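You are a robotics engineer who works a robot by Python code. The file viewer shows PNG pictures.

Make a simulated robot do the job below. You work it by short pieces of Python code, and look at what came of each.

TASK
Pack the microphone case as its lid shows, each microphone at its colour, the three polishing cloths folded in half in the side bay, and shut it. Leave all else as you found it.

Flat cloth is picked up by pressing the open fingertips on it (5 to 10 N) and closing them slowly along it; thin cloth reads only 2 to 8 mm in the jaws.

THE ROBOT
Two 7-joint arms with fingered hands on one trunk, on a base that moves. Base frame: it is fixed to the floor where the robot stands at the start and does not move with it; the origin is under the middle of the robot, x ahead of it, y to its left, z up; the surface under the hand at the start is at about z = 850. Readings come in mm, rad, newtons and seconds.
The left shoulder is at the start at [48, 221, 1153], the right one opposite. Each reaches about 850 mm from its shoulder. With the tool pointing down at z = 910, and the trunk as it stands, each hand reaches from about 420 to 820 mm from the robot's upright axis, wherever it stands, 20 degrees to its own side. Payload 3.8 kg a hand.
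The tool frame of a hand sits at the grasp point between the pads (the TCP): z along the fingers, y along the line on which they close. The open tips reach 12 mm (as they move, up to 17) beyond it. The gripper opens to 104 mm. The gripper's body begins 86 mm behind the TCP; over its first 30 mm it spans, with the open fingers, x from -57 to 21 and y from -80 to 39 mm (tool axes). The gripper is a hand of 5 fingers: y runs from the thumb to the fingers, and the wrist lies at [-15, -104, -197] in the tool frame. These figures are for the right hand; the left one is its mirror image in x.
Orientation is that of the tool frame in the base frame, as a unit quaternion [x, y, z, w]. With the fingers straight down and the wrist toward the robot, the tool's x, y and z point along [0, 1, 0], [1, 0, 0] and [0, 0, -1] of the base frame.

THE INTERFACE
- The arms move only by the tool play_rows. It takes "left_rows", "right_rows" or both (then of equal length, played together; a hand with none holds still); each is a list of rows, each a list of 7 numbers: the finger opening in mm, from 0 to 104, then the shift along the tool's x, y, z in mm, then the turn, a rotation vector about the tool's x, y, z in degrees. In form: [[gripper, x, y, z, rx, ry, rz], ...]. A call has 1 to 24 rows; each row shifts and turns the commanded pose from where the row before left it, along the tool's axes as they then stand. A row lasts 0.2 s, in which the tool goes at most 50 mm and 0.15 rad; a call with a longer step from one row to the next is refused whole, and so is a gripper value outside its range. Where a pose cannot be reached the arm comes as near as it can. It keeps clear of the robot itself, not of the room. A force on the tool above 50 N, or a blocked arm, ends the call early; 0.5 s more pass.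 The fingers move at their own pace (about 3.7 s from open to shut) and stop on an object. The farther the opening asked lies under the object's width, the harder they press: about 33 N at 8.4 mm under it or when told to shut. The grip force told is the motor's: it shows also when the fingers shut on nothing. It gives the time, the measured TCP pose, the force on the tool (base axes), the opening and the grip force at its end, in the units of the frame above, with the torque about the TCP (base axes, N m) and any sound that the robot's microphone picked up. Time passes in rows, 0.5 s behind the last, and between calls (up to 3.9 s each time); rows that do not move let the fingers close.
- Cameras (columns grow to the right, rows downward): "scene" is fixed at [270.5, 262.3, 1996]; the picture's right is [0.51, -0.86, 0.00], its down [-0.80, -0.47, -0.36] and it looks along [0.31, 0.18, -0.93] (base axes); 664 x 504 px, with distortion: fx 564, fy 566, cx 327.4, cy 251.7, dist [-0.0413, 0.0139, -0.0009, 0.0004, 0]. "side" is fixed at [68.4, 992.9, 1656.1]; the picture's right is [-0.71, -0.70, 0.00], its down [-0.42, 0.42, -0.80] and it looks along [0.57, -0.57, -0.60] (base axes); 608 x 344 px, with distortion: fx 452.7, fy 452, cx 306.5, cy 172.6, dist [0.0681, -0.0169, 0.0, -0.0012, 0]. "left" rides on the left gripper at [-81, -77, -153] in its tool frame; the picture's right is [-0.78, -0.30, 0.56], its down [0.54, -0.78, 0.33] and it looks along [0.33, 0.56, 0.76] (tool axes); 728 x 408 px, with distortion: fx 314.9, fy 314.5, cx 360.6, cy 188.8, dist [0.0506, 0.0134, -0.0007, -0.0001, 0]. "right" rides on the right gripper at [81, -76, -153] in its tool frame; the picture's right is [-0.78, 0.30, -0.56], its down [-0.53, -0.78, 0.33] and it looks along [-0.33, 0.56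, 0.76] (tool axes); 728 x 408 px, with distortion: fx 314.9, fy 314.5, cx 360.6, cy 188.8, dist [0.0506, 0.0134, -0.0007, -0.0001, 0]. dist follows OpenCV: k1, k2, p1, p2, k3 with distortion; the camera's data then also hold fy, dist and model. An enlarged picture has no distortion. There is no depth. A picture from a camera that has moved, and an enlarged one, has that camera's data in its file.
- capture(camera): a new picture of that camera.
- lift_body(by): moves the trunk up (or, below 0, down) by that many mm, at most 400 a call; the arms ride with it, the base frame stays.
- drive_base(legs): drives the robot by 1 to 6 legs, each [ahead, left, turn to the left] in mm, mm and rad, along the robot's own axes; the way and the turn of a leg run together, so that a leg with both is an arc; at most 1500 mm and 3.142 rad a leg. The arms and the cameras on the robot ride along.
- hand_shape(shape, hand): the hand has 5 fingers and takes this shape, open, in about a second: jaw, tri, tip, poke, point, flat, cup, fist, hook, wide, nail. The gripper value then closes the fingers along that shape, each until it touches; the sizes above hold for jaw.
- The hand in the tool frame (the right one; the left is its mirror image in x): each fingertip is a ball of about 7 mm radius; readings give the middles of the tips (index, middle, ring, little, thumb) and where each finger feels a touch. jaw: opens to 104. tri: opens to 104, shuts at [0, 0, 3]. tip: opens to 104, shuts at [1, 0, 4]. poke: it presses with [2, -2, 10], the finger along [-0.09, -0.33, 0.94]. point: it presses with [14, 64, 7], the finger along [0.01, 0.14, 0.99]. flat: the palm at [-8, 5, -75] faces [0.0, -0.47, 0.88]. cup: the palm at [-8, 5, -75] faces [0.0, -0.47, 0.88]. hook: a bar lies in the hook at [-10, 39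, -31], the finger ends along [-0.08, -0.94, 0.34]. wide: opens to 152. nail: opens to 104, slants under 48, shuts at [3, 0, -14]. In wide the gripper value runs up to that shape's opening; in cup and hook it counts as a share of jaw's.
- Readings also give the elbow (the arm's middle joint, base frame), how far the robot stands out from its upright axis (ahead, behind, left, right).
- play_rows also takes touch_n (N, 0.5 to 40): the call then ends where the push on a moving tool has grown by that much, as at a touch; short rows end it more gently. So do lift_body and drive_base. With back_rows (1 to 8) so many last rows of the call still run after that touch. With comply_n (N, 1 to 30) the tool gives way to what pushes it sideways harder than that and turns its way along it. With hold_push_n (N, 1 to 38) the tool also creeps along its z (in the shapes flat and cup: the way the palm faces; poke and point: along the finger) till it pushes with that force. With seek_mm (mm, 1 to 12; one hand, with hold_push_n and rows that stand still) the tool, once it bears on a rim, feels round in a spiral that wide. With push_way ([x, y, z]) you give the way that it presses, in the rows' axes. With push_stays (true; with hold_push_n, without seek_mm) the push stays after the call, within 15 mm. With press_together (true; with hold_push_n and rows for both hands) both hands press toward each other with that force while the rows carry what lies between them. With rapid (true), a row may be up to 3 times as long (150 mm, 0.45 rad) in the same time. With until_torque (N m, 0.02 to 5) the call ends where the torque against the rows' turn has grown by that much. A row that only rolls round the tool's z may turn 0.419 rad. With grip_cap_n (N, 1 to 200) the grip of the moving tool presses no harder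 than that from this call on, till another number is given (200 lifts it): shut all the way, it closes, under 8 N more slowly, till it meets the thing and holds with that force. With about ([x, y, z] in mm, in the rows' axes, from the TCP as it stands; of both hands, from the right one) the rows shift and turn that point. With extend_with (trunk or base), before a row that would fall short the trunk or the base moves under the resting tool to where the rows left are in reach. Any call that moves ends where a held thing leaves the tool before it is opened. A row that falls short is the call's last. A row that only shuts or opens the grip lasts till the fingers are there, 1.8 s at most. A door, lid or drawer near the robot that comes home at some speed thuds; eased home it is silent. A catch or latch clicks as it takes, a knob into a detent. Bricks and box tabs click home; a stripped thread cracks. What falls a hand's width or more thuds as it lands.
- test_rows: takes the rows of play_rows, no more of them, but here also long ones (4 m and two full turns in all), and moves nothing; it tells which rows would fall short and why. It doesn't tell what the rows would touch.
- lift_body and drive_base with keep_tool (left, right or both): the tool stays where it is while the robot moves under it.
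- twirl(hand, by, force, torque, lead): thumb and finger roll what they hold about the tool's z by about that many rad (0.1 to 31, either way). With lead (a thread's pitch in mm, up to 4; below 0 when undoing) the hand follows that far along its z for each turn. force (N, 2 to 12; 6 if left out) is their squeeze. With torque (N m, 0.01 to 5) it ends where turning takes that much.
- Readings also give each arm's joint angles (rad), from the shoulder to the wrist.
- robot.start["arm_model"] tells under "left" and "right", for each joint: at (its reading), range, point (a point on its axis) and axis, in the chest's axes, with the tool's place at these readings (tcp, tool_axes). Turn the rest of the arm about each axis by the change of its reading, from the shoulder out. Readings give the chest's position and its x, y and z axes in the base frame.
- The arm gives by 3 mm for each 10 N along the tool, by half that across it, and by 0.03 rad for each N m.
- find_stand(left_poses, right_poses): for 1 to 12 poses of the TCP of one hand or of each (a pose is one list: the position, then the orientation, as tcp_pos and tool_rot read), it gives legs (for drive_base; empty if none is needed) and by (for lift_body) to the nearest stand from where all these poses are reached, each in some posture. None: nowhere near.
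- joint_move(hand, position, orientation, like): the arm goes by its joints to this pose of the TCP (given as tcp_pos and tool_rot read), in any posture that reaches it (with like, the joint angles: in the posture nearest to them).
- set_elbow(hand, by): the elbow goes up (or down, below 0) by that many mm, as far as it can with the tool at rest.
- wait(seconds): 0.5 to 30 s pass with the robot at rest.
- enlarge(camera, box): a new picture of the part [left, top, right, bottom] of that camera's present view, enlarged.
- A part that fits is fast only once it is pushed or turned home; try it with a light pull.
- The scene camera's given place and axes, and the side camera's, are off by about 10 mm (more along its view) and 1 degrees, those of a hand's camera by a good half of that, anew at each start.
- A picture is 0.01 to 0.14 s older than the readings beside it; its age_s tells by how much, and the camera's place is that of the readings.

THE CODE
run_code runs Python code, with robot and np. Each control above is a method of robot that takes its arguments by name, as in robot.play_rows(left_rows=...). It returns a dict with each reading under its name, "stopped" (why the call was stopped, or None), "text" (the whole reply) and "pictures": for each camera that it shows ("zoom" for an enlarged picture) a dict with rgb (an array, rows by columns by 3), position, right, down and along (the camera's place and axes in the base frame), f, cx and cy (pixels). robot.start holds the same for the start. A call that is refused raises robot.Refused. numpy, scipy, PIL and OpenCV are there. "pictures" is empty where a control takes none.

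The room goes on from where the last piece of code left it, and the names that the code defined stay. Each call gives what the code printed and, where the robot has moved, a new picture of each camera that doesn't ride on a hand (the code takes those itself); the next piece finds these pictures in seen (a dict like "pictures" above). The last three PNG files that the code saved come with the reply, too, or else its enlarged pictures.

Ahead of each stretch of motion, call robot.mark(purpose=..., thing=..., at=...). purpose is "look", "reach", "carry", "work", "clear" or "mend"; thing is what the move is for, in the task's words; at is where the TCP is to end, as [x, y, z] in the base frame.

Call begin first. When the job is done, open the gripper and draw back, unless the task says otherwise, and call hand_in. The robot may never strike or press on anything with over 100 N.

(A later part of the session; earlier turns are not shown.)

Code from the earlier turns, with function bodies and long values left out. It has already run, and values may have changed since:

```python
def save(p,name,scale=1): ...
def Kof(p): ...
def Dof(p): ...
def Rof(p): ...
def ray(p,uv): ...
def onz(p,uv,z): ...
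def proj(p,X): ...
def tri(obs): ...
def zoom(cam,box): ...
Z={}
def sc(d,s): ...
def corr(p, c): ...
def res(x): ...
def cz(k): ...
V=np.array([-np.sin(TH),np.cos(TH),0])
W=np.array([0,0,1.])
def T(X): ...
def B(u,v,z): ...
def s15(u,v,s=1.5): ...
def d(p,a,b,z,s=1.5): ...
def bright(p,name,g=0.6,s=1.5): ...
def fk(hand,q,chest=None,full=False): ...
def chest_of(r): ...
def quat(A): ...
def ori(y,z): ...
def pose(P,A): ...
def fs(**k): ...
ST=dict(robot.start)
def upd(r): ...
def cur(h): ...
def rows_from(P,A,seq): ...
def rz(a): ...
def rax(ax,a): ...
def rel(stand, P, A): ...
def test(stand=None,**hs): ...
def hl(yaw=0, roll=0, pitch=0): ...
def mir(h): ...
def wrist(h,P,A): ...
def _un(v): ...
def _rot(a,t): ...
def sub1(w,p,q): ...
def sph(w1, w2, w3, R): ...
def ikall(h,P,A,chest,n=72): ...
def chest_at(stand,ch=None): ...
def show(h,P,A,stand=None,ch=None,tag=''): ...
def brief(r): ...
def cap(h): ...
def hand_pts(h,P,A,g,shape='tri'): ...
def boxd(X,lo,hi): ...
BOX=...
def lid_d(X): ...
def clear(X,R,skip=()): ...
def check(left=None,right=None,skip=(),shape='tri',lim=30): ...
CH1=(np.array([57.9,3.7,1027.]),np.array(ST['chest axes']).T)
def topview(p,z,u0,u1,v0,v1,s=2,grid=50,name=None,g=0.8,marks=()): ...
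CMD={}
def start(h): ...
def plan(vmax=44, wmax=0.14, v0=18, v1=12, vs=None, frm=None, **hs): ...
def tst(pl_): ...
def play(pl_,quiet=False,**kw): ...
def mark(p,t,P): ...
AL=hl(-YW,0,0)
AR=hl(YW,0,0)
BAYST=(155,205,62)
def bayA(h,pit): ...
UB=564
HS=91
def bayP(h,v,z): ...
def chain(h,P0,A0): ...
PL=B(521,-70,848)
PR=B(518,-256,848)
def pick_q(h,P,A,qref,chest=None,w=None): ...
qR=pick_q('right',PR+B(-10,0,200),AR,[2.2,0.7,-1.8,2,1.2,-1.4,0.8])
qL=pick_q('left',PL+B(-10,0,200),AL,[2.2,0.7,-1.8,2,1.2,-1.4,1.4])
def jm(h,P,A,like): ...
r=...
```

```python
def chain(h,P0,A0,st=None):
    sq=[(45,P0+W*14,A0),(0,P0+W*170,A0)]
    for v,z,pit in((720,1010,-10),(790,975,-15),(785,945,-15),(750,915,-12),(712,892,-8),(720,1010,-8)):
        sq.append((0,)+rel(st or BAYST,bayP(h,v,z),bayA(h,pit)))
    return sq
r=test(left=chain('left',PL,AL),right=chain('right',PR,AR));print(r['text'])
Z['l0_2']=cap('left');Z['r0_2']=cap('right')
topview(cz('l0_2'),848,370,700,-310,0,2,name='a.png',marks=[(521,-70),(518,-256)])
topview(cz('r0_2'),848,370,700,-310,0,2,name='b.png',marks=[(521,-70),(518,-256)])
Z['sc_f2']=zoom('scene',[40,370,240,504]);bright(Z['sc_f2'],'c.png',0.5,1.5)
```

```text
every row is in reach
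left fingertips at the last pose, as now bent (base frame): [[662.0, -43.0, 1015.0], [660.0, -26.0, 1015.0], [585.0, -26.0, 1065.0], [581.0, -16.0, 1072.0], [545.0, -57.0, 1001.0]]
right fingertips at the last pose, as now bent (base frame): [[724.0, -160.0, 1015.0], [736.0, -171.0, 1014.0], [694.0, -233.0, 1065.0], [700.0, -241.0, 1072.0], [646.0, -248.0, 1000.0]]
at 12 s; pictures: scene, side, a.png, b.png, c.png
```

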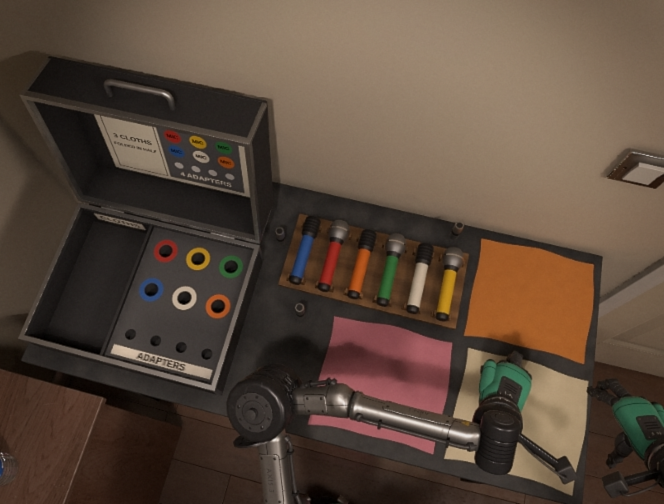

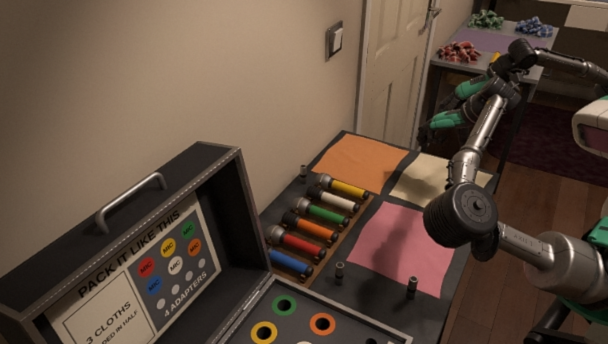

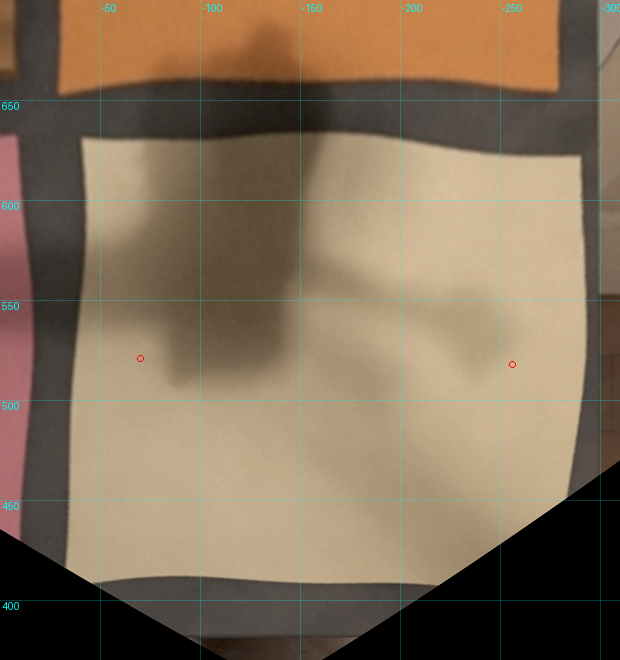

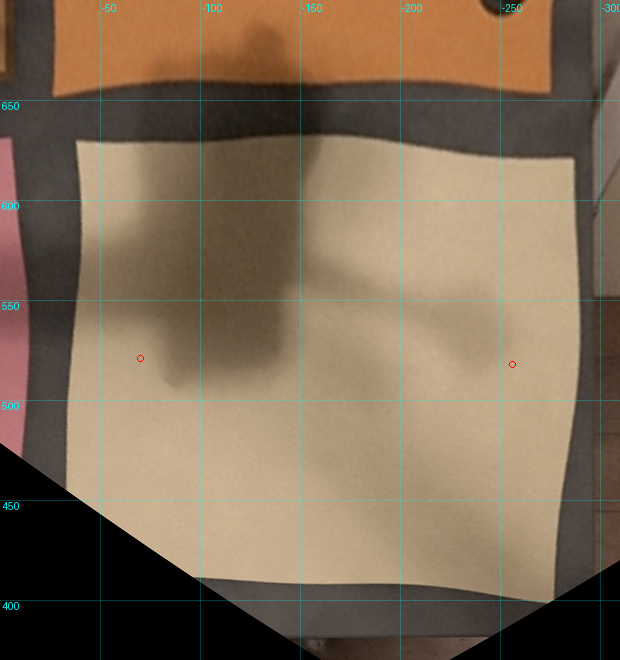

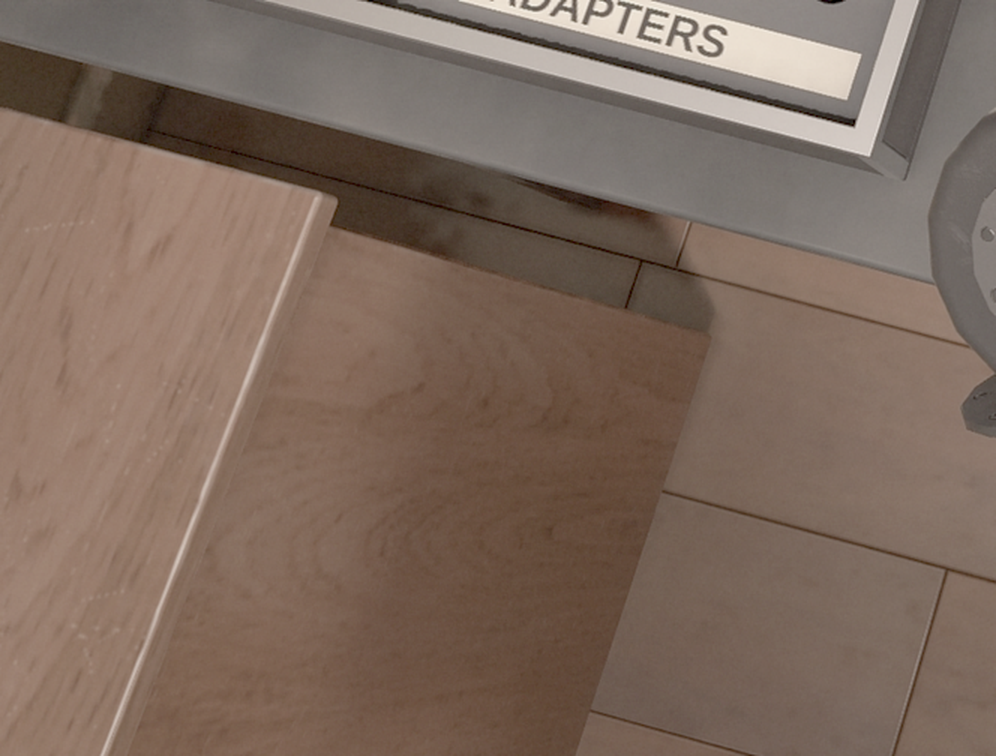

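```python
BOX['side']=([-900,670,0],[353,1190,780])
PL=B(521,-70,848);PR=B(513,-256,848)
mark('reach','cream polishing cloth',PL+W*14)
pl_=plan(vmax=26,v1=6,left=[(46,PL+W*70,AL),(46,PL+W*24,AL)],right=[(46,PR+W*70,AR),(46,PR+W*24,AR)])
print(check(**pl_));r=play(pl_)
print(r['left_fingertips'],r['right_fingertips'])
```

```text
{'self': (19, 2), 'l:table': (8, 6), 'r:table': (8, 6)}
t=14.2 stopped=None
 left: T=[520.9 -71.  872.1] w=44.8 gf=0.0 F=[ 0.   0.  -0.1] q=[2.168, 0.778, -1.686, 2.147, 1.152, -1.396, 1.407] E=[ 415.2  303.3 1075.7]
 right: T=[ 512.8 -255.7  872.1] w=44.5 gf=0.0 F=[-0.1 -0.2  0.3] q=[2.066, 0.946, -1.62, 1.97, 1.405, -1.045, 0.522] E=[ 158.  -503.1 1049.1]
  err left [-0.1 -1.   0.1] 0.4
  err right [-0.2  0.3  0.1] 0.4
["left joints allow a turn about the tool's z of: [3.84, -2.269]", "right joints allow a turn about the tool's z of: [2.967, -2.967]"]
[[-7.1, 30.2, 3.5], [9.1, 29.8, 3.7], [25.6, -7.0, -55.1], [37.5, -8.7, -61.8], [0.1, -30.3, 3.1]] [[8.7, 31.0, 4.2], [-8.6, 29.3, 3.5], [-25.4, -6.5, -54.9], [-35.8, -8.0, -62.0], [-0.2, -31.4, 3.0]]
at 14 s; pictures: scene, side
```

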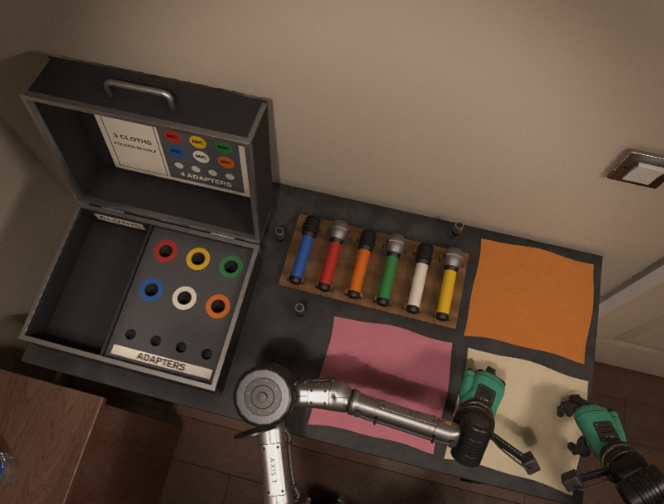

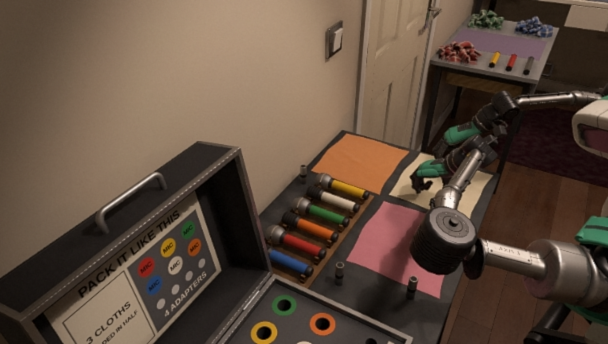

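```python
mark('work','cream polishing cloth',PL+W*11)
rows=[[46,0,0,0,0,0,0]]*8
r=robot.play_rows(left_rows=rows,right_rows=rows,hold_push_n=7);CMD.clear();brief(r);print(r['text'])
```

```text
t=16.3 stopped=None
 left: T=[519.9 -70.7 858. ] w=47.1 gf=0.0 F=[0.2 1.2 8.1] q=[2.138, 0.778, -1.702, 2.154, 1.114, -1.382, 1.424] E=[ 417.2  302.8 1069. ]
 right: T=[ 513.  -255.8  866. ] w=47.1 gf=0.0 F=[-0.4  0.   6.2] q=[2.049, 0.949, -1.625, 1.976, 1.379, -1.026, 0.529] E=[ 157.2 -502.9 1046. ]
time_s: 16.3
left_tcp_pos: [519.5, 73.5, 858.0]
left_tool_rot: [0.713, 0.701, -0.002, 0.002]
left_wrist_force: [-0.1, 1.2, 8.1]
left_mean force: [0.11, 0.35, 3.47]
left_wrist_torque: [0.01, 0.18, 0.01]
left_width: 47.1
left_grasp_force: 0.0
left_shape: tri
left_fingertips: [[-8.0, 30.9, 4.5], [9.1, 29.8, 3.7], [25.6, -7.0, -55.1], [37.5, -8.7, -61.8], [0.1, -30.3, 3.1]]
left_joint angles: [2.138, 0.778, -1.702, 2.154, 1.114, -1.382, 1.424]
left_elbow: [319.0, 405.0, 1069.0]
right_tcp_pos: [563.3, -106.4, 866.0]
right_tool_rot: [0.476, 0.879, 0.004, 0.003]
right_wrist_force: [-0.4, -0.1, 6.2]
right_mean force: [-0.1, -0.18, 4.57]
right_wrist_torque: [0.03, -0.2, -0.03]
right_width: 47.1
right_grasp_force: 0.0
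right_shape: tri
right_fingertips: [[8.7, 31.0, 4.2], [-8.3, 30.7, 4.3], [-25.4, -6.5, -54.9], [-35.8, -8.0, -62.0], [1.1, -31.6, 2.0]]
right_joint angles: [2.049, 0.949, -1.625, 1.976, 1.379, -1.026, 0.529]
right_elbow: [288.2, -441.1, 1046.0]
left joints allow a turn about the tool's z of: [3.84, -1.92]
right joints allow a turn about the tool's z of: [2.793, -3.142]
trunk travel left (down, up): [-111.0, 345.0]
robot x, y, heading: [-0.1, -3.7, -0.005]
stands out: [620.0, 320.0, 460.0, 510.0]
chest position: [57.6, 0.1, 1026.8]
chest axes: [[0.9525, 0.0, -0.3047], [0.0, 1.0, 0.0], [0.3047, 0.0, 0.9525]]
at 16 s; pictures: scene, side
```

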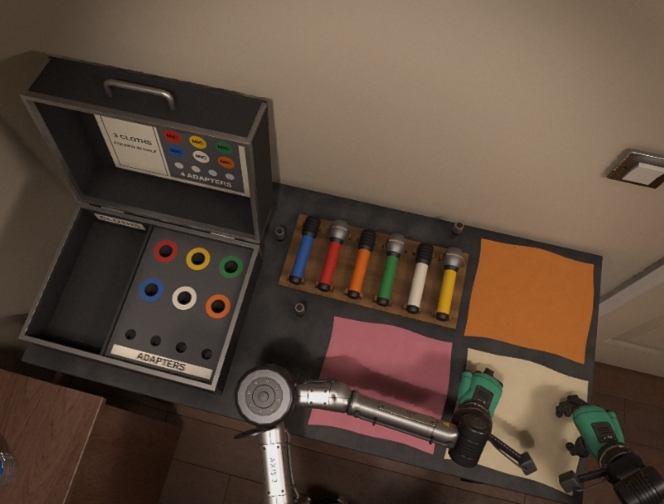

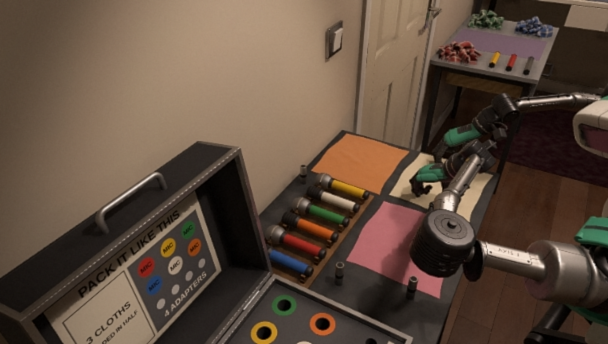

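```python
def cop(h,r=None):
    r=r or ST;P,A=cur(h);F=A.T@np.array(r[h+'_wrist_force']);t=A.T@np.array(r[h+'_wrist_torque'])
    return round(F[2],1),np.round(np.array([-t[1],t[0]])/F[2]*1000,1)
print(cop('left'),cop('right'))
z6=[46,0,0,0,0,0,0]
r=robot.play_rows(left_rows=[[46,0,0,0,0.35,0,0]]*2+[z6]*2,right_rows=[[46,0,0,0,-1.0,0,0]]*2+[z6]*2,hold_push_n=8);brief(r)
print(cop('left'),cop('right'))
```

```text
(np.float64(-8.1), array([  0.9, -22.2])) (np.float64(-6.2), array([-13.6,  29.6]))
t=17.6 stopped=None
 left: T=[520.1 -70.7 858.1] w=46.4 gf=0.0 F=[-0.2  0.4  6.7] q=[2.138, 0.777, -1.702, 2.152, 1.114, -1.386, 1.424] E=[ 417.2  302.8 1069. ]
 right: T=[ 512.2 -255.   866.3] w=46.7 gf=0.1 F=[0.6 0.6 9.6] q=[2.046, 0.963, -1.623, 1.995, 1.358, -1.014, 0.545] E=[ 153.1 -505.  1044. ]
(np.float64(-6.7), array([10.7, 14.8])) (np.float64(-9.6), array([  1.6, -35.1]))
at 18 s; pictures: scene, side
```

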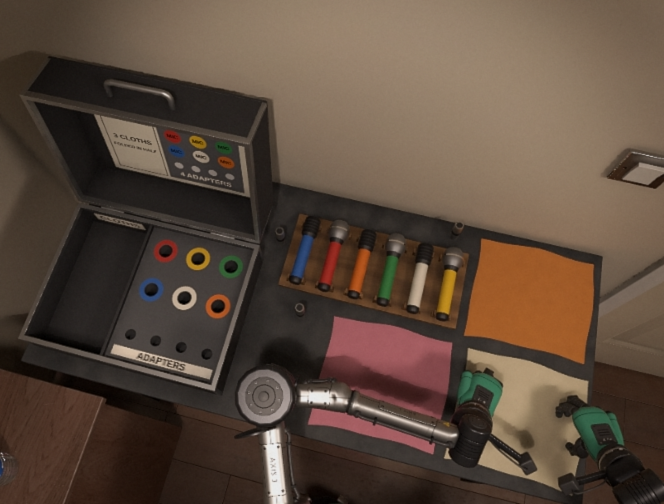

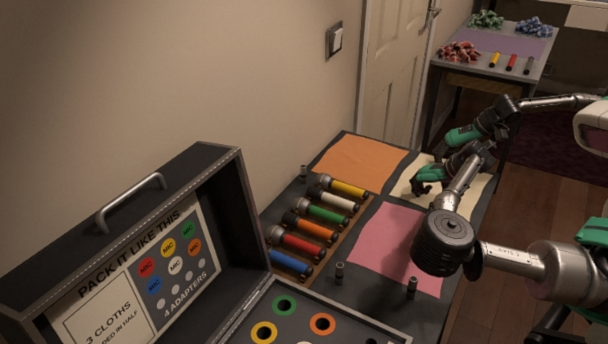

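```python
gs=[42,38,34,30,26,22,18,14,10,6,2,0,0,0]
Lr=[[46,0,0,0,-0.25,0,0],z6]+[[g,0,0,0,0,0,0] for g in gs];Rr=[[46,0,0,0,1.1,0,0],z6]+[[g,0,0,0,0,0,0] for g in gs]
r=robot.play_rows(left_rows=Lr,right_rows=Rr,hold_push_n=8);brief(r)
print(cop('left'),cop('right'));print(r['text'][-900:])
save(cap('left'),'a.png',1.5);save(cap('right'),'b.png',1.5);save(zoom('scene',[430,335,620,490]),'c.png',1.3)
```

```text
t=19.3 stopped=stopped in row 4 (right hand): the held thing left the tool; the commanded pose is now the measured one
 left: T=[521.2 -72.2 858.2] w=22.4 gf=6.1 F=[ 0.2 -0.2 -0.1] q=[2.135, 0.777, -1.698, 2.154, 1.11, -1.384, 1.428] E=[ 417.4  303.  1068. ]
 right: T=[ 514.1 -255.2  866.4] w=35.0 gf=0.1 F=[0.2 0.  1.8] q=[2.046, 0.956, -1.618, 1.986, 1.367, -1.021, 0.539] E=[ 155.4 -504.5 1044.8]
(np.float64(0.1), array([-195.8,  101.4])) (np.float64(-1.8), array([-3.2,  4.7]))
, 0.009, 0.006]
right_wrist_force: [0.2, 0.1, 1.8]
right_mean force: [0.47, 1.14, 6.0]
right_wrist_torque: [0.0, -0.01, -0.01]
right_width: 35.0
right_grasp_force: 0.1
right_shape: tri
right_fingertips: [[8.8, 28.3, 5.2], [-9.6, 26.6, 4.1], [-24.7, -6.7, -56.1], [-35.8, -8.0, -62.0], [-0.2, -25.9, 3.4]]
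right_joint angles: [2.046, 0.956, -1.618, 1.986, 1.367, -1.021, 0.539]
right_elbow: [286.9, -443.1, 1044.8]
left joints allow a turn about the tool's z of: [3.84, -1.92]
right joints allow a turn about the tool's z of: [2.967, -3.142]
trunk travel left (down, up): [-111.0, 346.0]
robot x, y, heading: [-0.2, -3.7, -0.005]
stands out: [620.0, 320.0, 460.0, 510.0]
chest position: [58.9, 0.1, 1026.7]
chest axes: [[0.9519, -0.0002, -0.3063], [0.0001, 1.0, -0.0001], [0.3063, 0.0001, 0.9519]]
stopped in row 4 (right hand): the held thing left the tool; the commanded pose is now the measured one
at 19 s; pictures: scene, side, a.png, b.png, c.png
```

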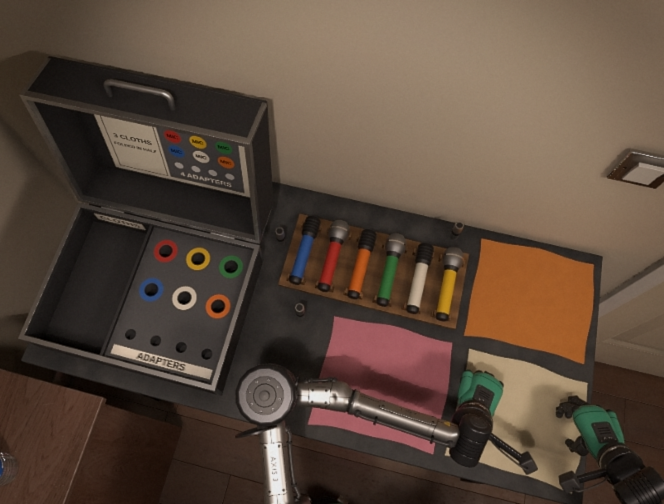

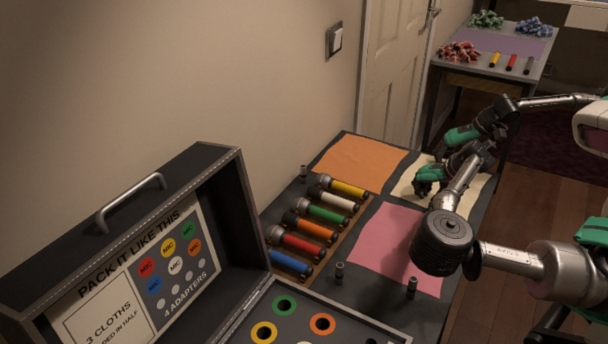

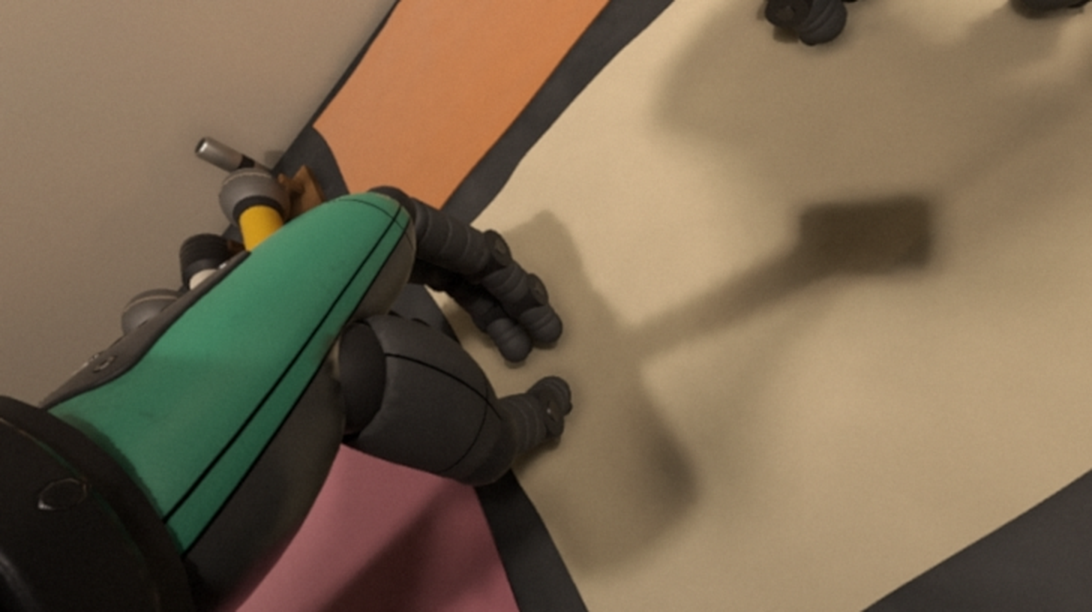

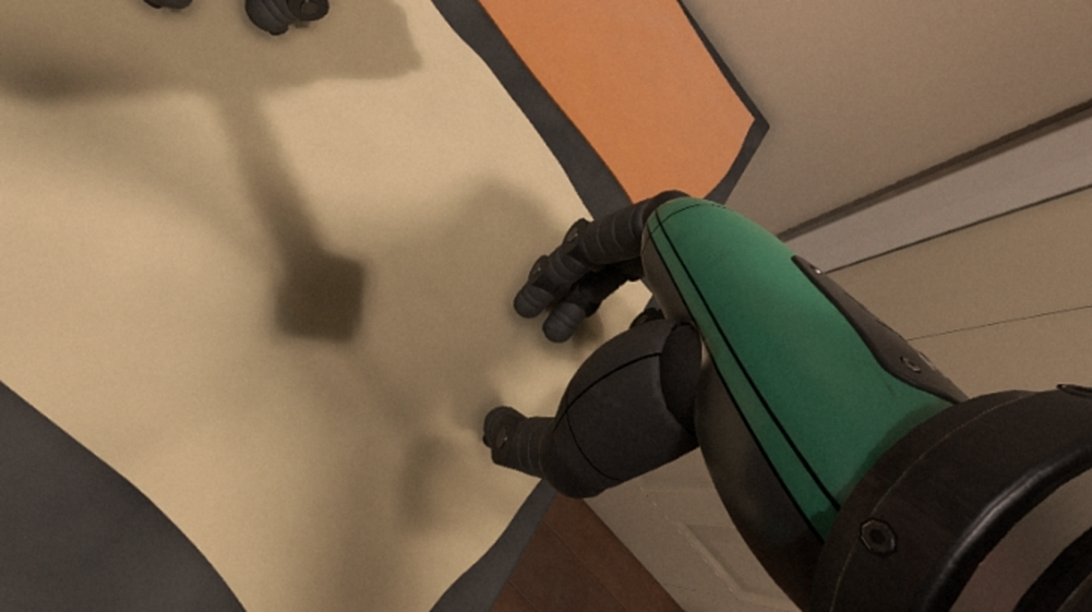

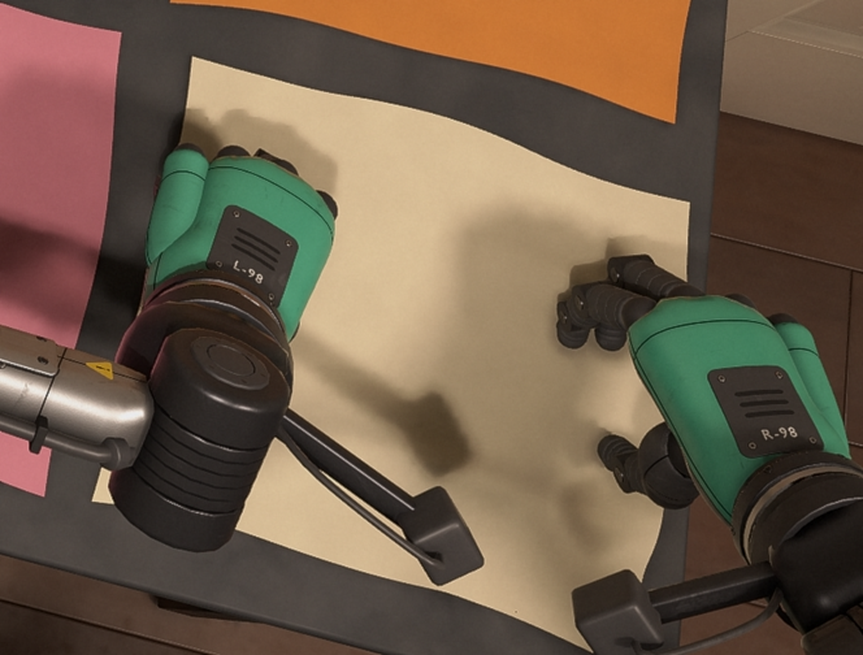

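```python
print(r['text'][:700])
bright(zoom('left',[280,170,450,320]),'a.png',0.7,1.5);bright(zoom('right',[250,170,440,350]),'b.png',0.7,1.5);bright(zoom('side',[380,140,500,230]),'c.png',0.7,1.8)
```

```text
time_s: 19.3
left_tcp_pos: [521.2, 72.5, 858.2]
left_tool_rot: [0.712, 0.702, -0.002, 0.004]
left_wrist_force: [0.2, -0.1, -0.1]
left_mean force: [0.62, -0.26, 6.73]
left_wrist_torque: [0.02, 0.01, 0.0]
left_width: 22.4
left_grasp_force: 6.1
left_shape: tri
left_fingertips: [[-8.1, 15.8, 2.1], [9.1, 17.0, 3.4], [23.7, -5.9, -64.1], [36.4, -7.4, -69.2], [-1.0, -12.4, 1.8]]
left_joint angles: [2.135, 0.777, -1.698, 2.154, 1.11, -1.384, 1.428]
left_elbow: [319.1, 405.2, 1068.0]
right_tcp_pos: [564.2, -105.6, 866.4]
right_tool_rot: [0.477, 0.879, 0.009, 0.006]
right_wrist_force: [0.2, 0.1, 1.8]
right_mean force: [0.47, 1.14, 6.0]
right_wrist_torque: [0.0, -0.01, -0.01]
right_width: 35.0
right_gr
at 19 s; pictures: a.png, b.png, c.png
```

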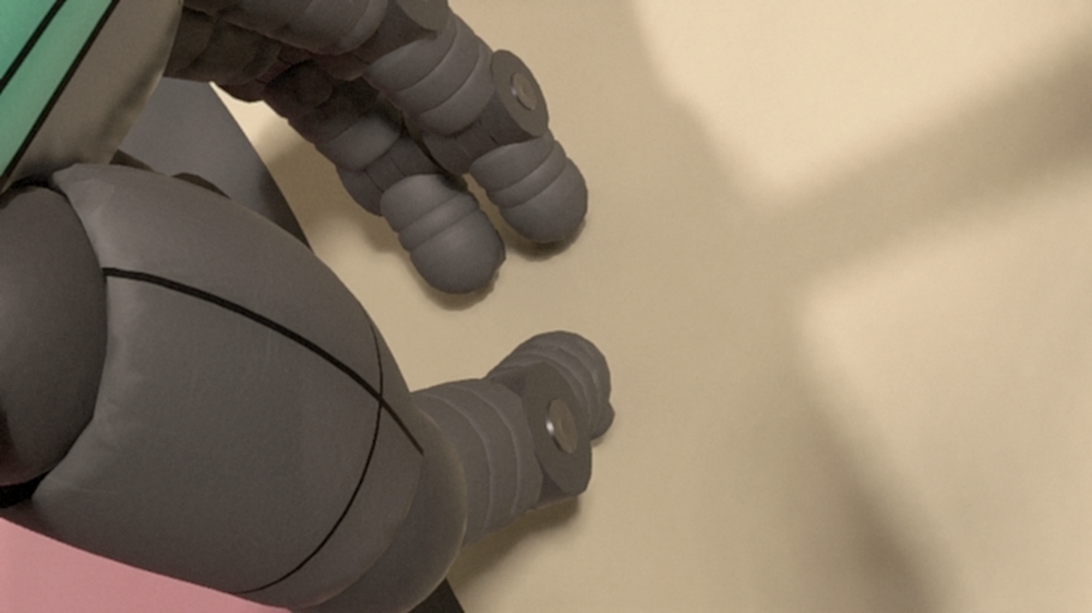

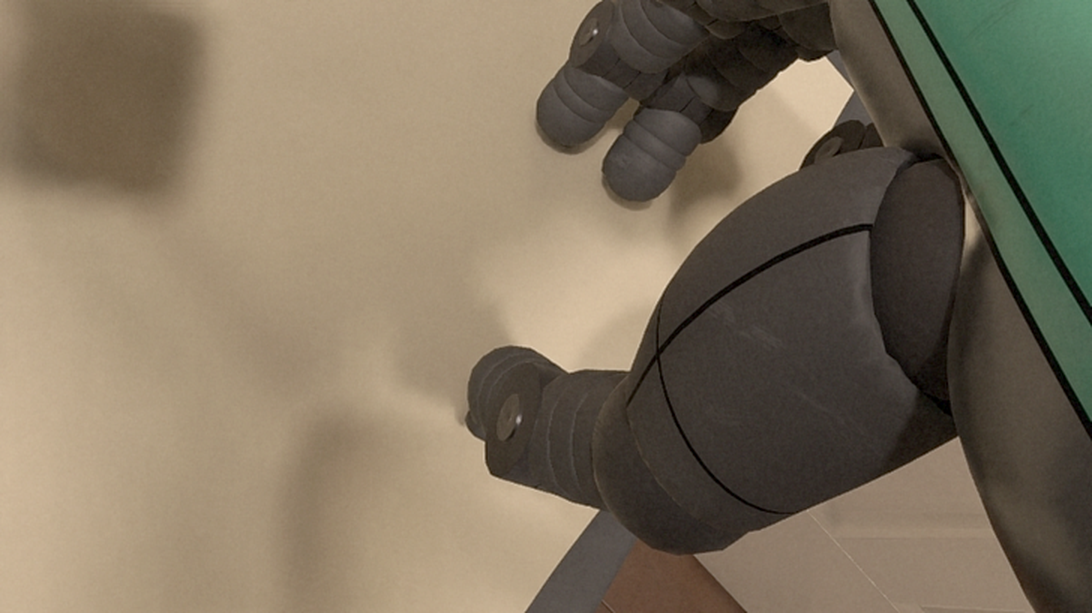

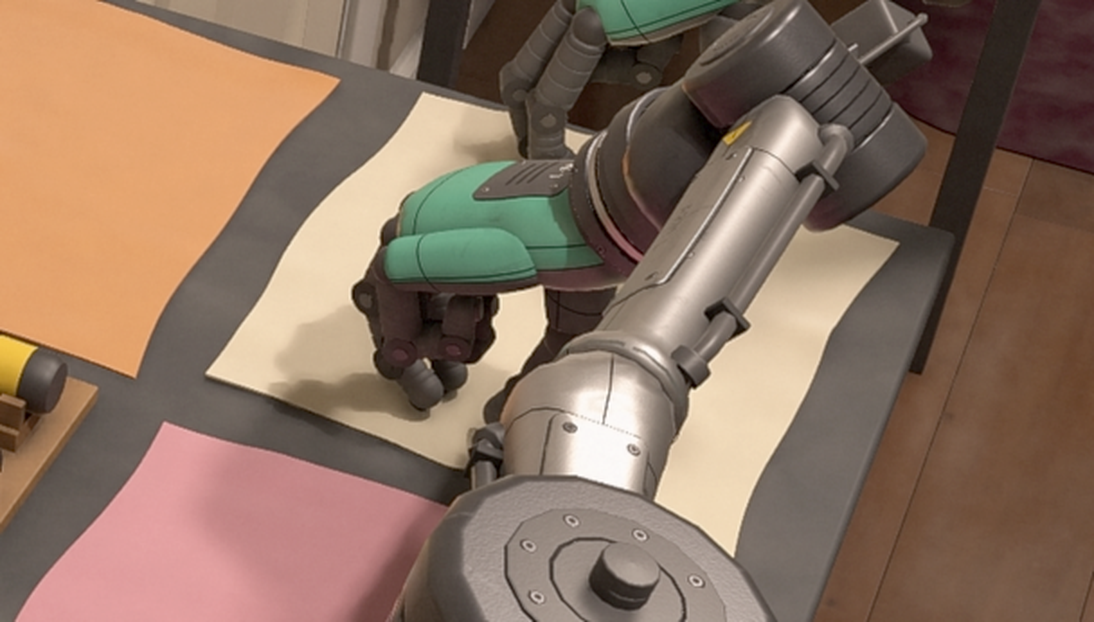

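```python
mark('mend','cream polishing cloth',PL+W*10)
zL=[48,0,0,0,0,0,0];zR=[35,0,0,0,0,0,0]
r=robot.play_rows(left_rows=[[48,0,0,-4,0,0,0]]+[zL]*5);brief(r)
r=robot.play_rows(left_rows=[zL]*6,right_rows=[zR]*6,hold_push_n=9);brief(r);print(cop('left'),cop('right'),r['left_fingertips'],r['right_fingertips'])
```

```text
t=20.8 stopped=None
 left: T=[521.5 -72.  861.2] w=46.4 gf=0.1 F=[ 0.2 -0.2  0. ] q=[2.138, 0.777, -1.691, 2.15, 1.119, -1.389, 1.421] E=[ 417.3  302.8 1069.2]
 right: T=[ 515.  -255.3  866.3] w=37.2 gf=0.0 F=[1.5 0.8 3.2] q=[2.046, 0.953, -1.618, 1.981, 1.368, -1.023, 0.538] E=[ 156.6 -503.7 1045. ]
t=22.0 stopped=stopped in row 2 (right hand): the held thing left the tool; the commanded pose is now the measured one
 left: T=[522.1 -71.8 858.1] w=47.9 gf=0.1 F=[-0.7 -0.4  3.3] q=[2.129, 0.778, -1.693, 2.152, 1.103, -1.386, 1.426] E=[ 417.2  302.7 1066.9]
 right: T=[ 515.1 -254.6  865.8] w=35.3 gf=0.1 F=[2.6 0.8 4.6] q=[2.042, 0.953, -1.616, 1.981, 1.365, -1.021, 0.539] E=[ 156.6 -503.8 1043.9]
(np.float64(-3.3), array([  5.7, -27.4])) (np.float64(-4.5), array([ -3.9, -10.4])) [[-7.6, 30.6, 4.4], [9.1, 30.6, 3.9], [24.8, -7.2, -55.0], [36.0, -7.6, -62.2], [0.5, -32.6, 3.2]] [[8.6, 27.3, 4.0], [-8.9, 24.5, 4.3], [-23.7, -7.0, -56.6], [-35.8, -8.0, -62.0], [-0.6, -22.8, 3.0]]
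at 22 s; pictures: scene, side
```

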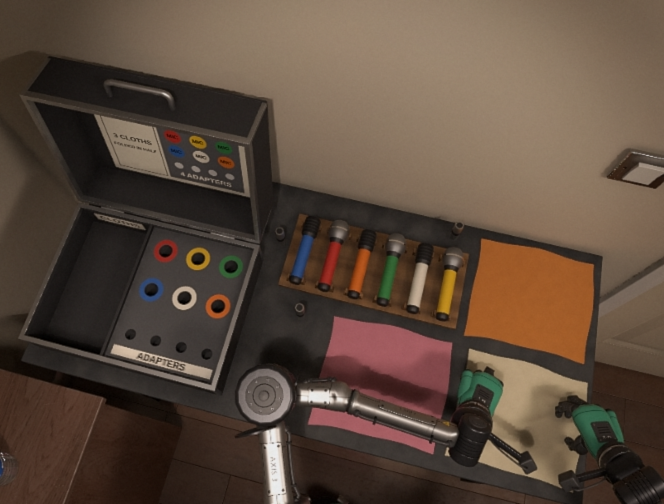

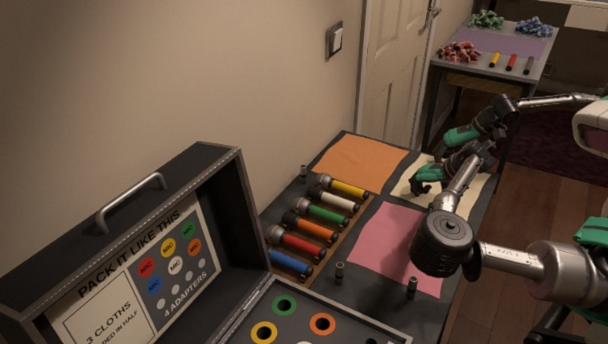

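```python
mark('work','cream polishing cloth',PL+W*10)
zR=[36,0,0,0,0,0,0]
r=robot.play_rows(left_rows=[[48,0,0,0,0.1,0,0]]+[zL]*4,right_rows=[zR]*5,hold_push_n=9);brief(r);print(cop('left'),cop('right'))
if not r['stopped']:
    sh=[[0,0,0,0.3,0,0,0]]*5+[[0,0,0,0,0,0,0]]*5
    r=robot.play_rows(left_rows=sh,right_rows=sh,hold_push_n=9);brief(r);print(r['left_fingertips'],r['right_fingertips'])
bright(zoom('left',[260,150,470,340]),'a.png',0.7,1.5);bright(zoom('right',[250,150,460,340]),'b.png',0.7,1.5);save(zoom('scene',[430,335,620,490]),'c.png',1.3)
```

```text
t=23.8 stopped=None
 left: T=[521.9 -72.1 857.9] w=48.3 gf=0.0 F=[-0.6  0.3  7.2] q=[2.126, 0.778, -1.693, 2.152, 1.098, -1.386, 1.428] E=[ 417.2  302.9 1066.2]
 right: T=[ 513.2 -254.9  864.5] w=30.0 gf=5.4 F=[0.1 0.7 6. ] q=[2.039, 0.953, -1.618, 1.983, 1.363, -1.021, 0.539] E=[ 156.9 -503.7 1043.1]
(np.float64(-7.2), array([  6.7, -12.6])) (np.float64(-6.0), array([ 1.5, 12.9]))
t=27.8 stopped=None
 left: T=[522.7 -72.7 858.9] w=0.0 gf=32.9 F=[0.3 0.2 9.4] q=[2.122, 0.778, -1.689, 2.15, 1.094, -1.384, 1.426] E=[ 418.2  302.5 1065.8]
 right: T=[ 514.7 -256.2  866.5] w=0.8 gf=32.5 F=[ 0.7 -2.8  8.8] q=[2.037, 0.958, -1.613, 1.984, 1.358, -1.018, 0.541] E=[ 155.5 -504.3 1043. ]
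[[-8.2, -0.9, 3.1], [10.6, -9.8, -1.6], [25.0, -3.6, -64.9], [37.8, -5.0, -69.7], [-1.2, -10.5, 2.5]] [[10.5, 11.3, 5.0], [-9.9, -1.0, 0.1], [-23.8, -5.7, -64.9], [-37.0, -6.4, -69.5], [4.9, 1.3, -1.9]]
at 28 s; pictures: scene, side, a.png, b.png, c.png
```

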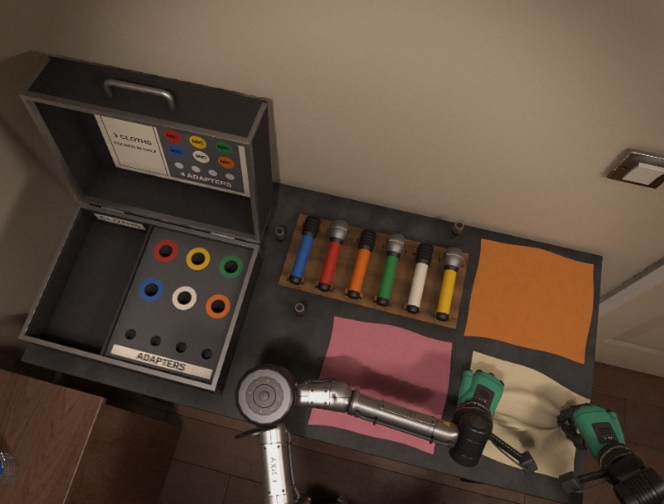

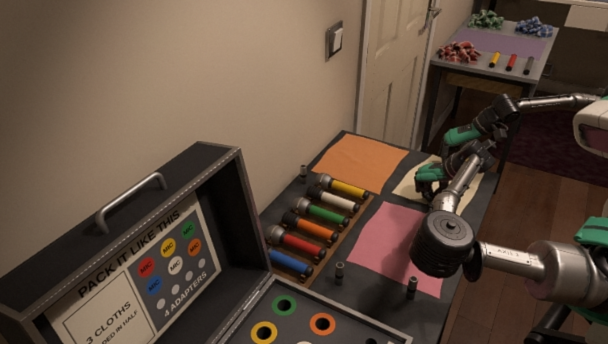

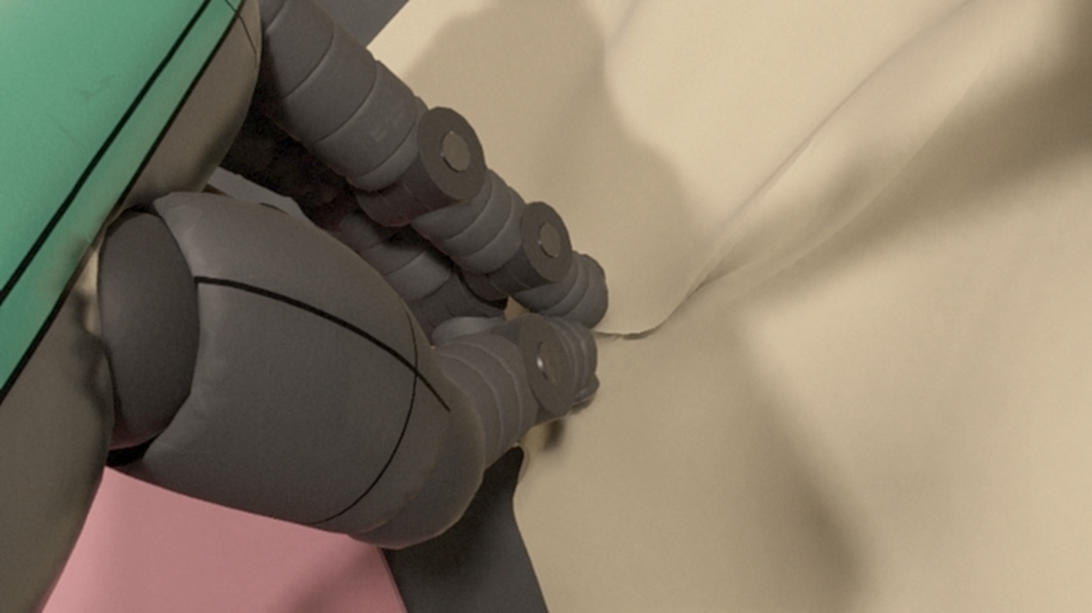

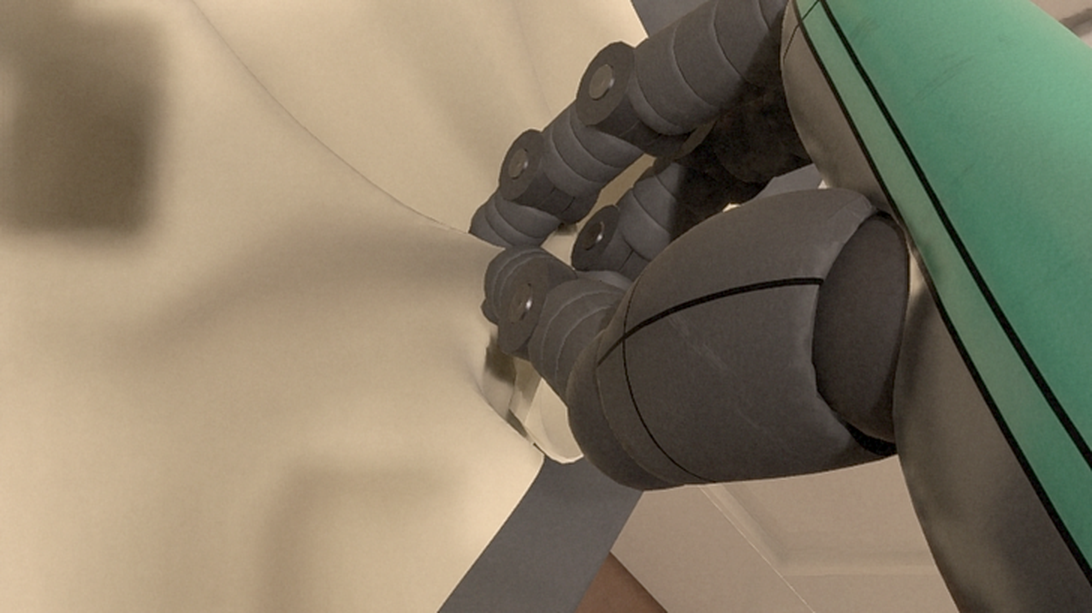

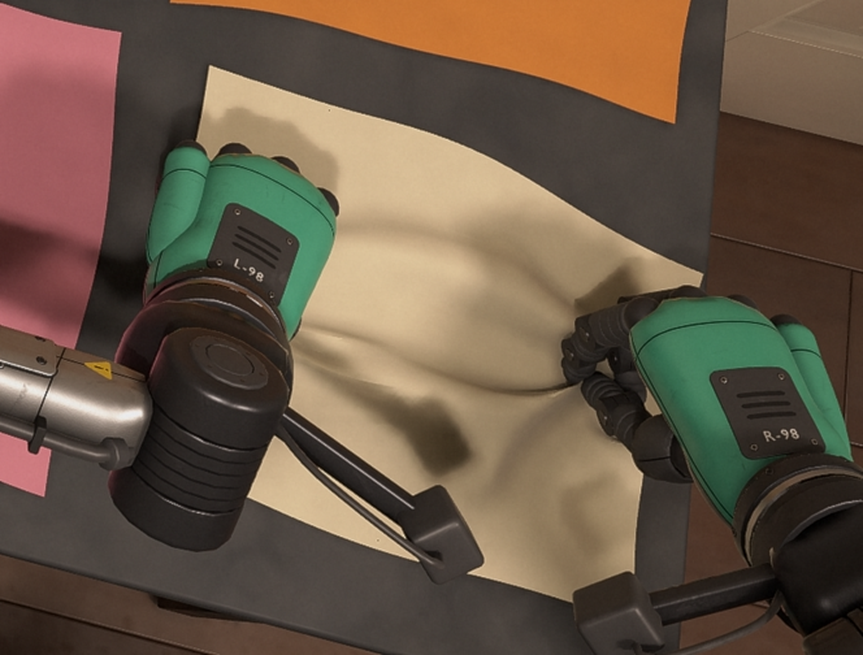

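```python
DZ={'left':-1.0,'right':7.0}
mark('carry','cream polishing cloth',PL+W*180)
pl_=plan(vmax=25,v0=6,v1=12,left=[(0,PL+B(1,-2,50),AL),(0,PL+B(0,-2,170-1),AL)],right=[(0,PR+B(2,1,58),AR),(0,PR+B(4,1,170+7),AR)])
r=play(pl_);print(r['left_fingertips'],r['right_fingertips'])
bright(cap('left'),'a.png',0.8,1.5);bright(cap('right'),'b.png',0.8,1.5);bright(zoom('side',[370,90,520,230]),'c.png',0.8,1.6)
```

```text
t=30.0 stopped=None
 left: T=[ 521.6  -72.  1012.4] w=0.0 gf=33.2 F=[ 0.2 -0.4 -0.1] q=[2.337, 0.71, -1.473, 1.951, 1.435, -1.588, 1.216] E=[ 405.2  289.7 1124. ]
 right: T=[ 518.9 -253.3 1019.9] w=0.0 gf=33.1 F=[0.  0.1 0. ] q=[2.253, 0.813, -1.44, 1.74, 1.651, -1.332, 0.415] E=[ 178.2 -479.4 1099.9]
  err left [ 0.6 -0.  -4.6] 0.2
  err right [ 1.9  1.7 -5.1] 0.7
["left joints allow a turn about the tool's z of: [2.618, -2.094]", "right joints allow a turn about the tool's z of: [2.443, -1.745]"]
[[-9.0, -1.6, 2.6], [10.6, -9.8, -1.6], [25.0, -3.6, -64.9], [37.8, -5.0, -69.7], [-0.5, -9.0, 1.4]] [[9.8, 11.2, 5.9], [-9.5, -1.0, -0.2], [-23.8, -5.7, -64.9], [-37.0, -6.4, -69.5], [4.9, 1.3, -1.9]]
at 31 s; pictures: scene, side, a.png, b.png, c.png
```

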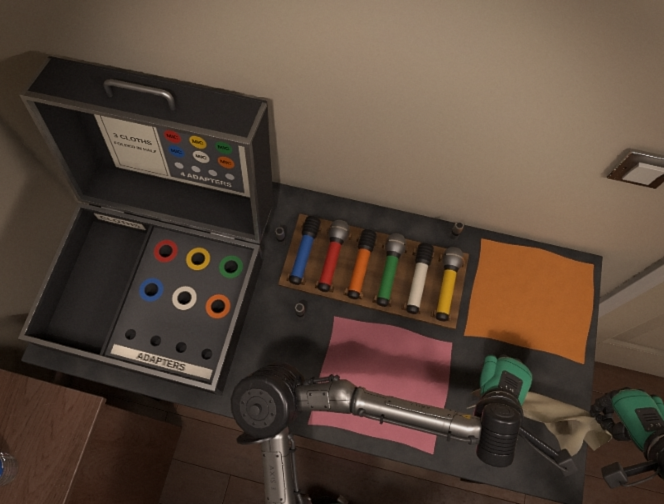

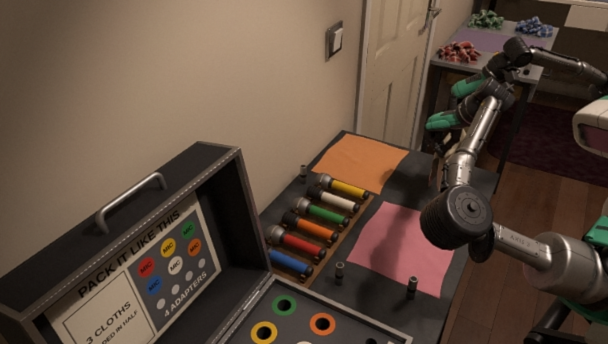

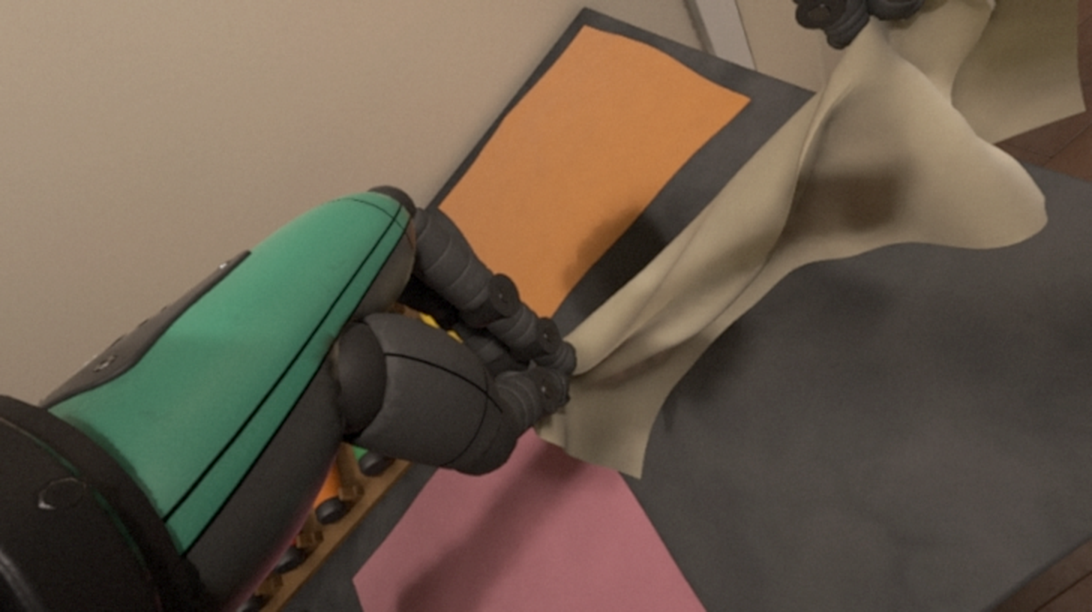

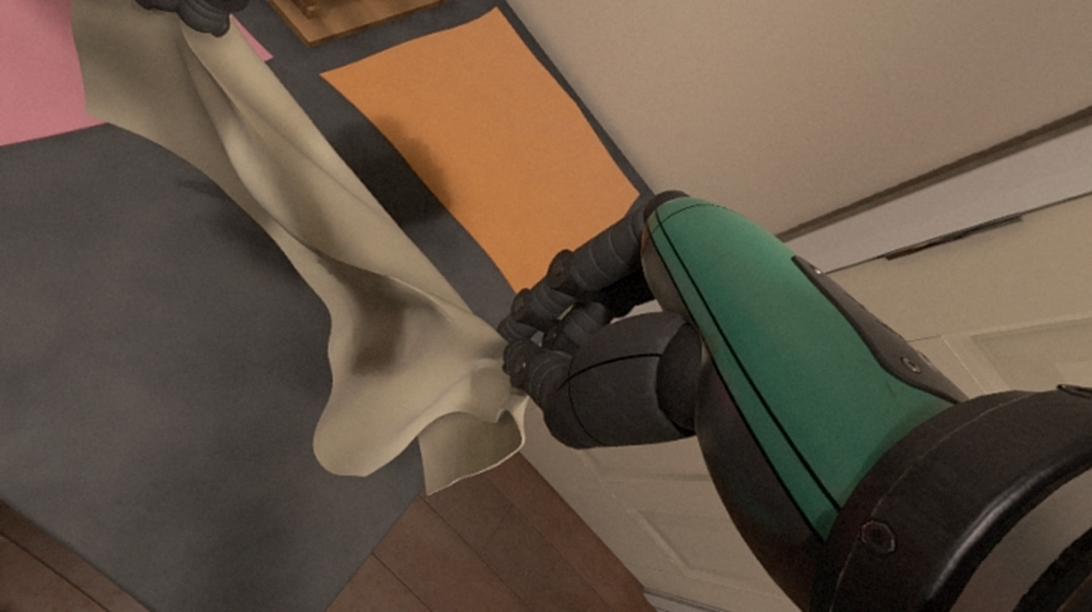

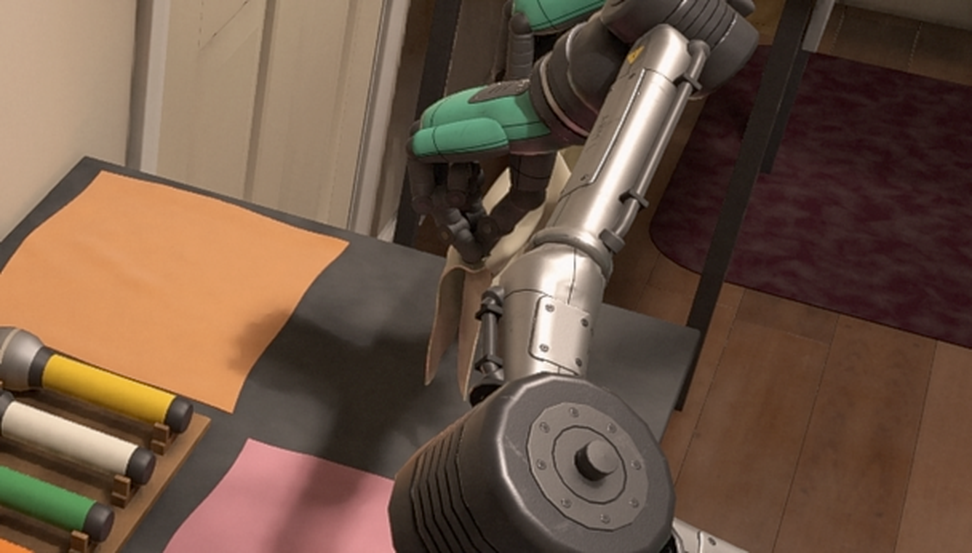

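```python
def start(h):
    P,A=cur(h);return (GC.get(h,min(104,ST[h+'_width'])),P,A)
GC={'left':0,'right':0}
_play=play
def play(pl_,**kw):
    r=_play(pl_,**kw)
    for h,sq in pl_.items(): GC[h]=sq[-1][0]
    return r
bright(zoom('scene',[480,360,664,490]),'a.png',0.8,1.5);bright(zoom('right',[150,130,420,360]),'b.png',0.8,1.5);bright(zoom('left',[480,0,728,200]),'c.png',0.8,1.5)
```

```text
at 32 s; pictures: a.png, b.png, c.png
```

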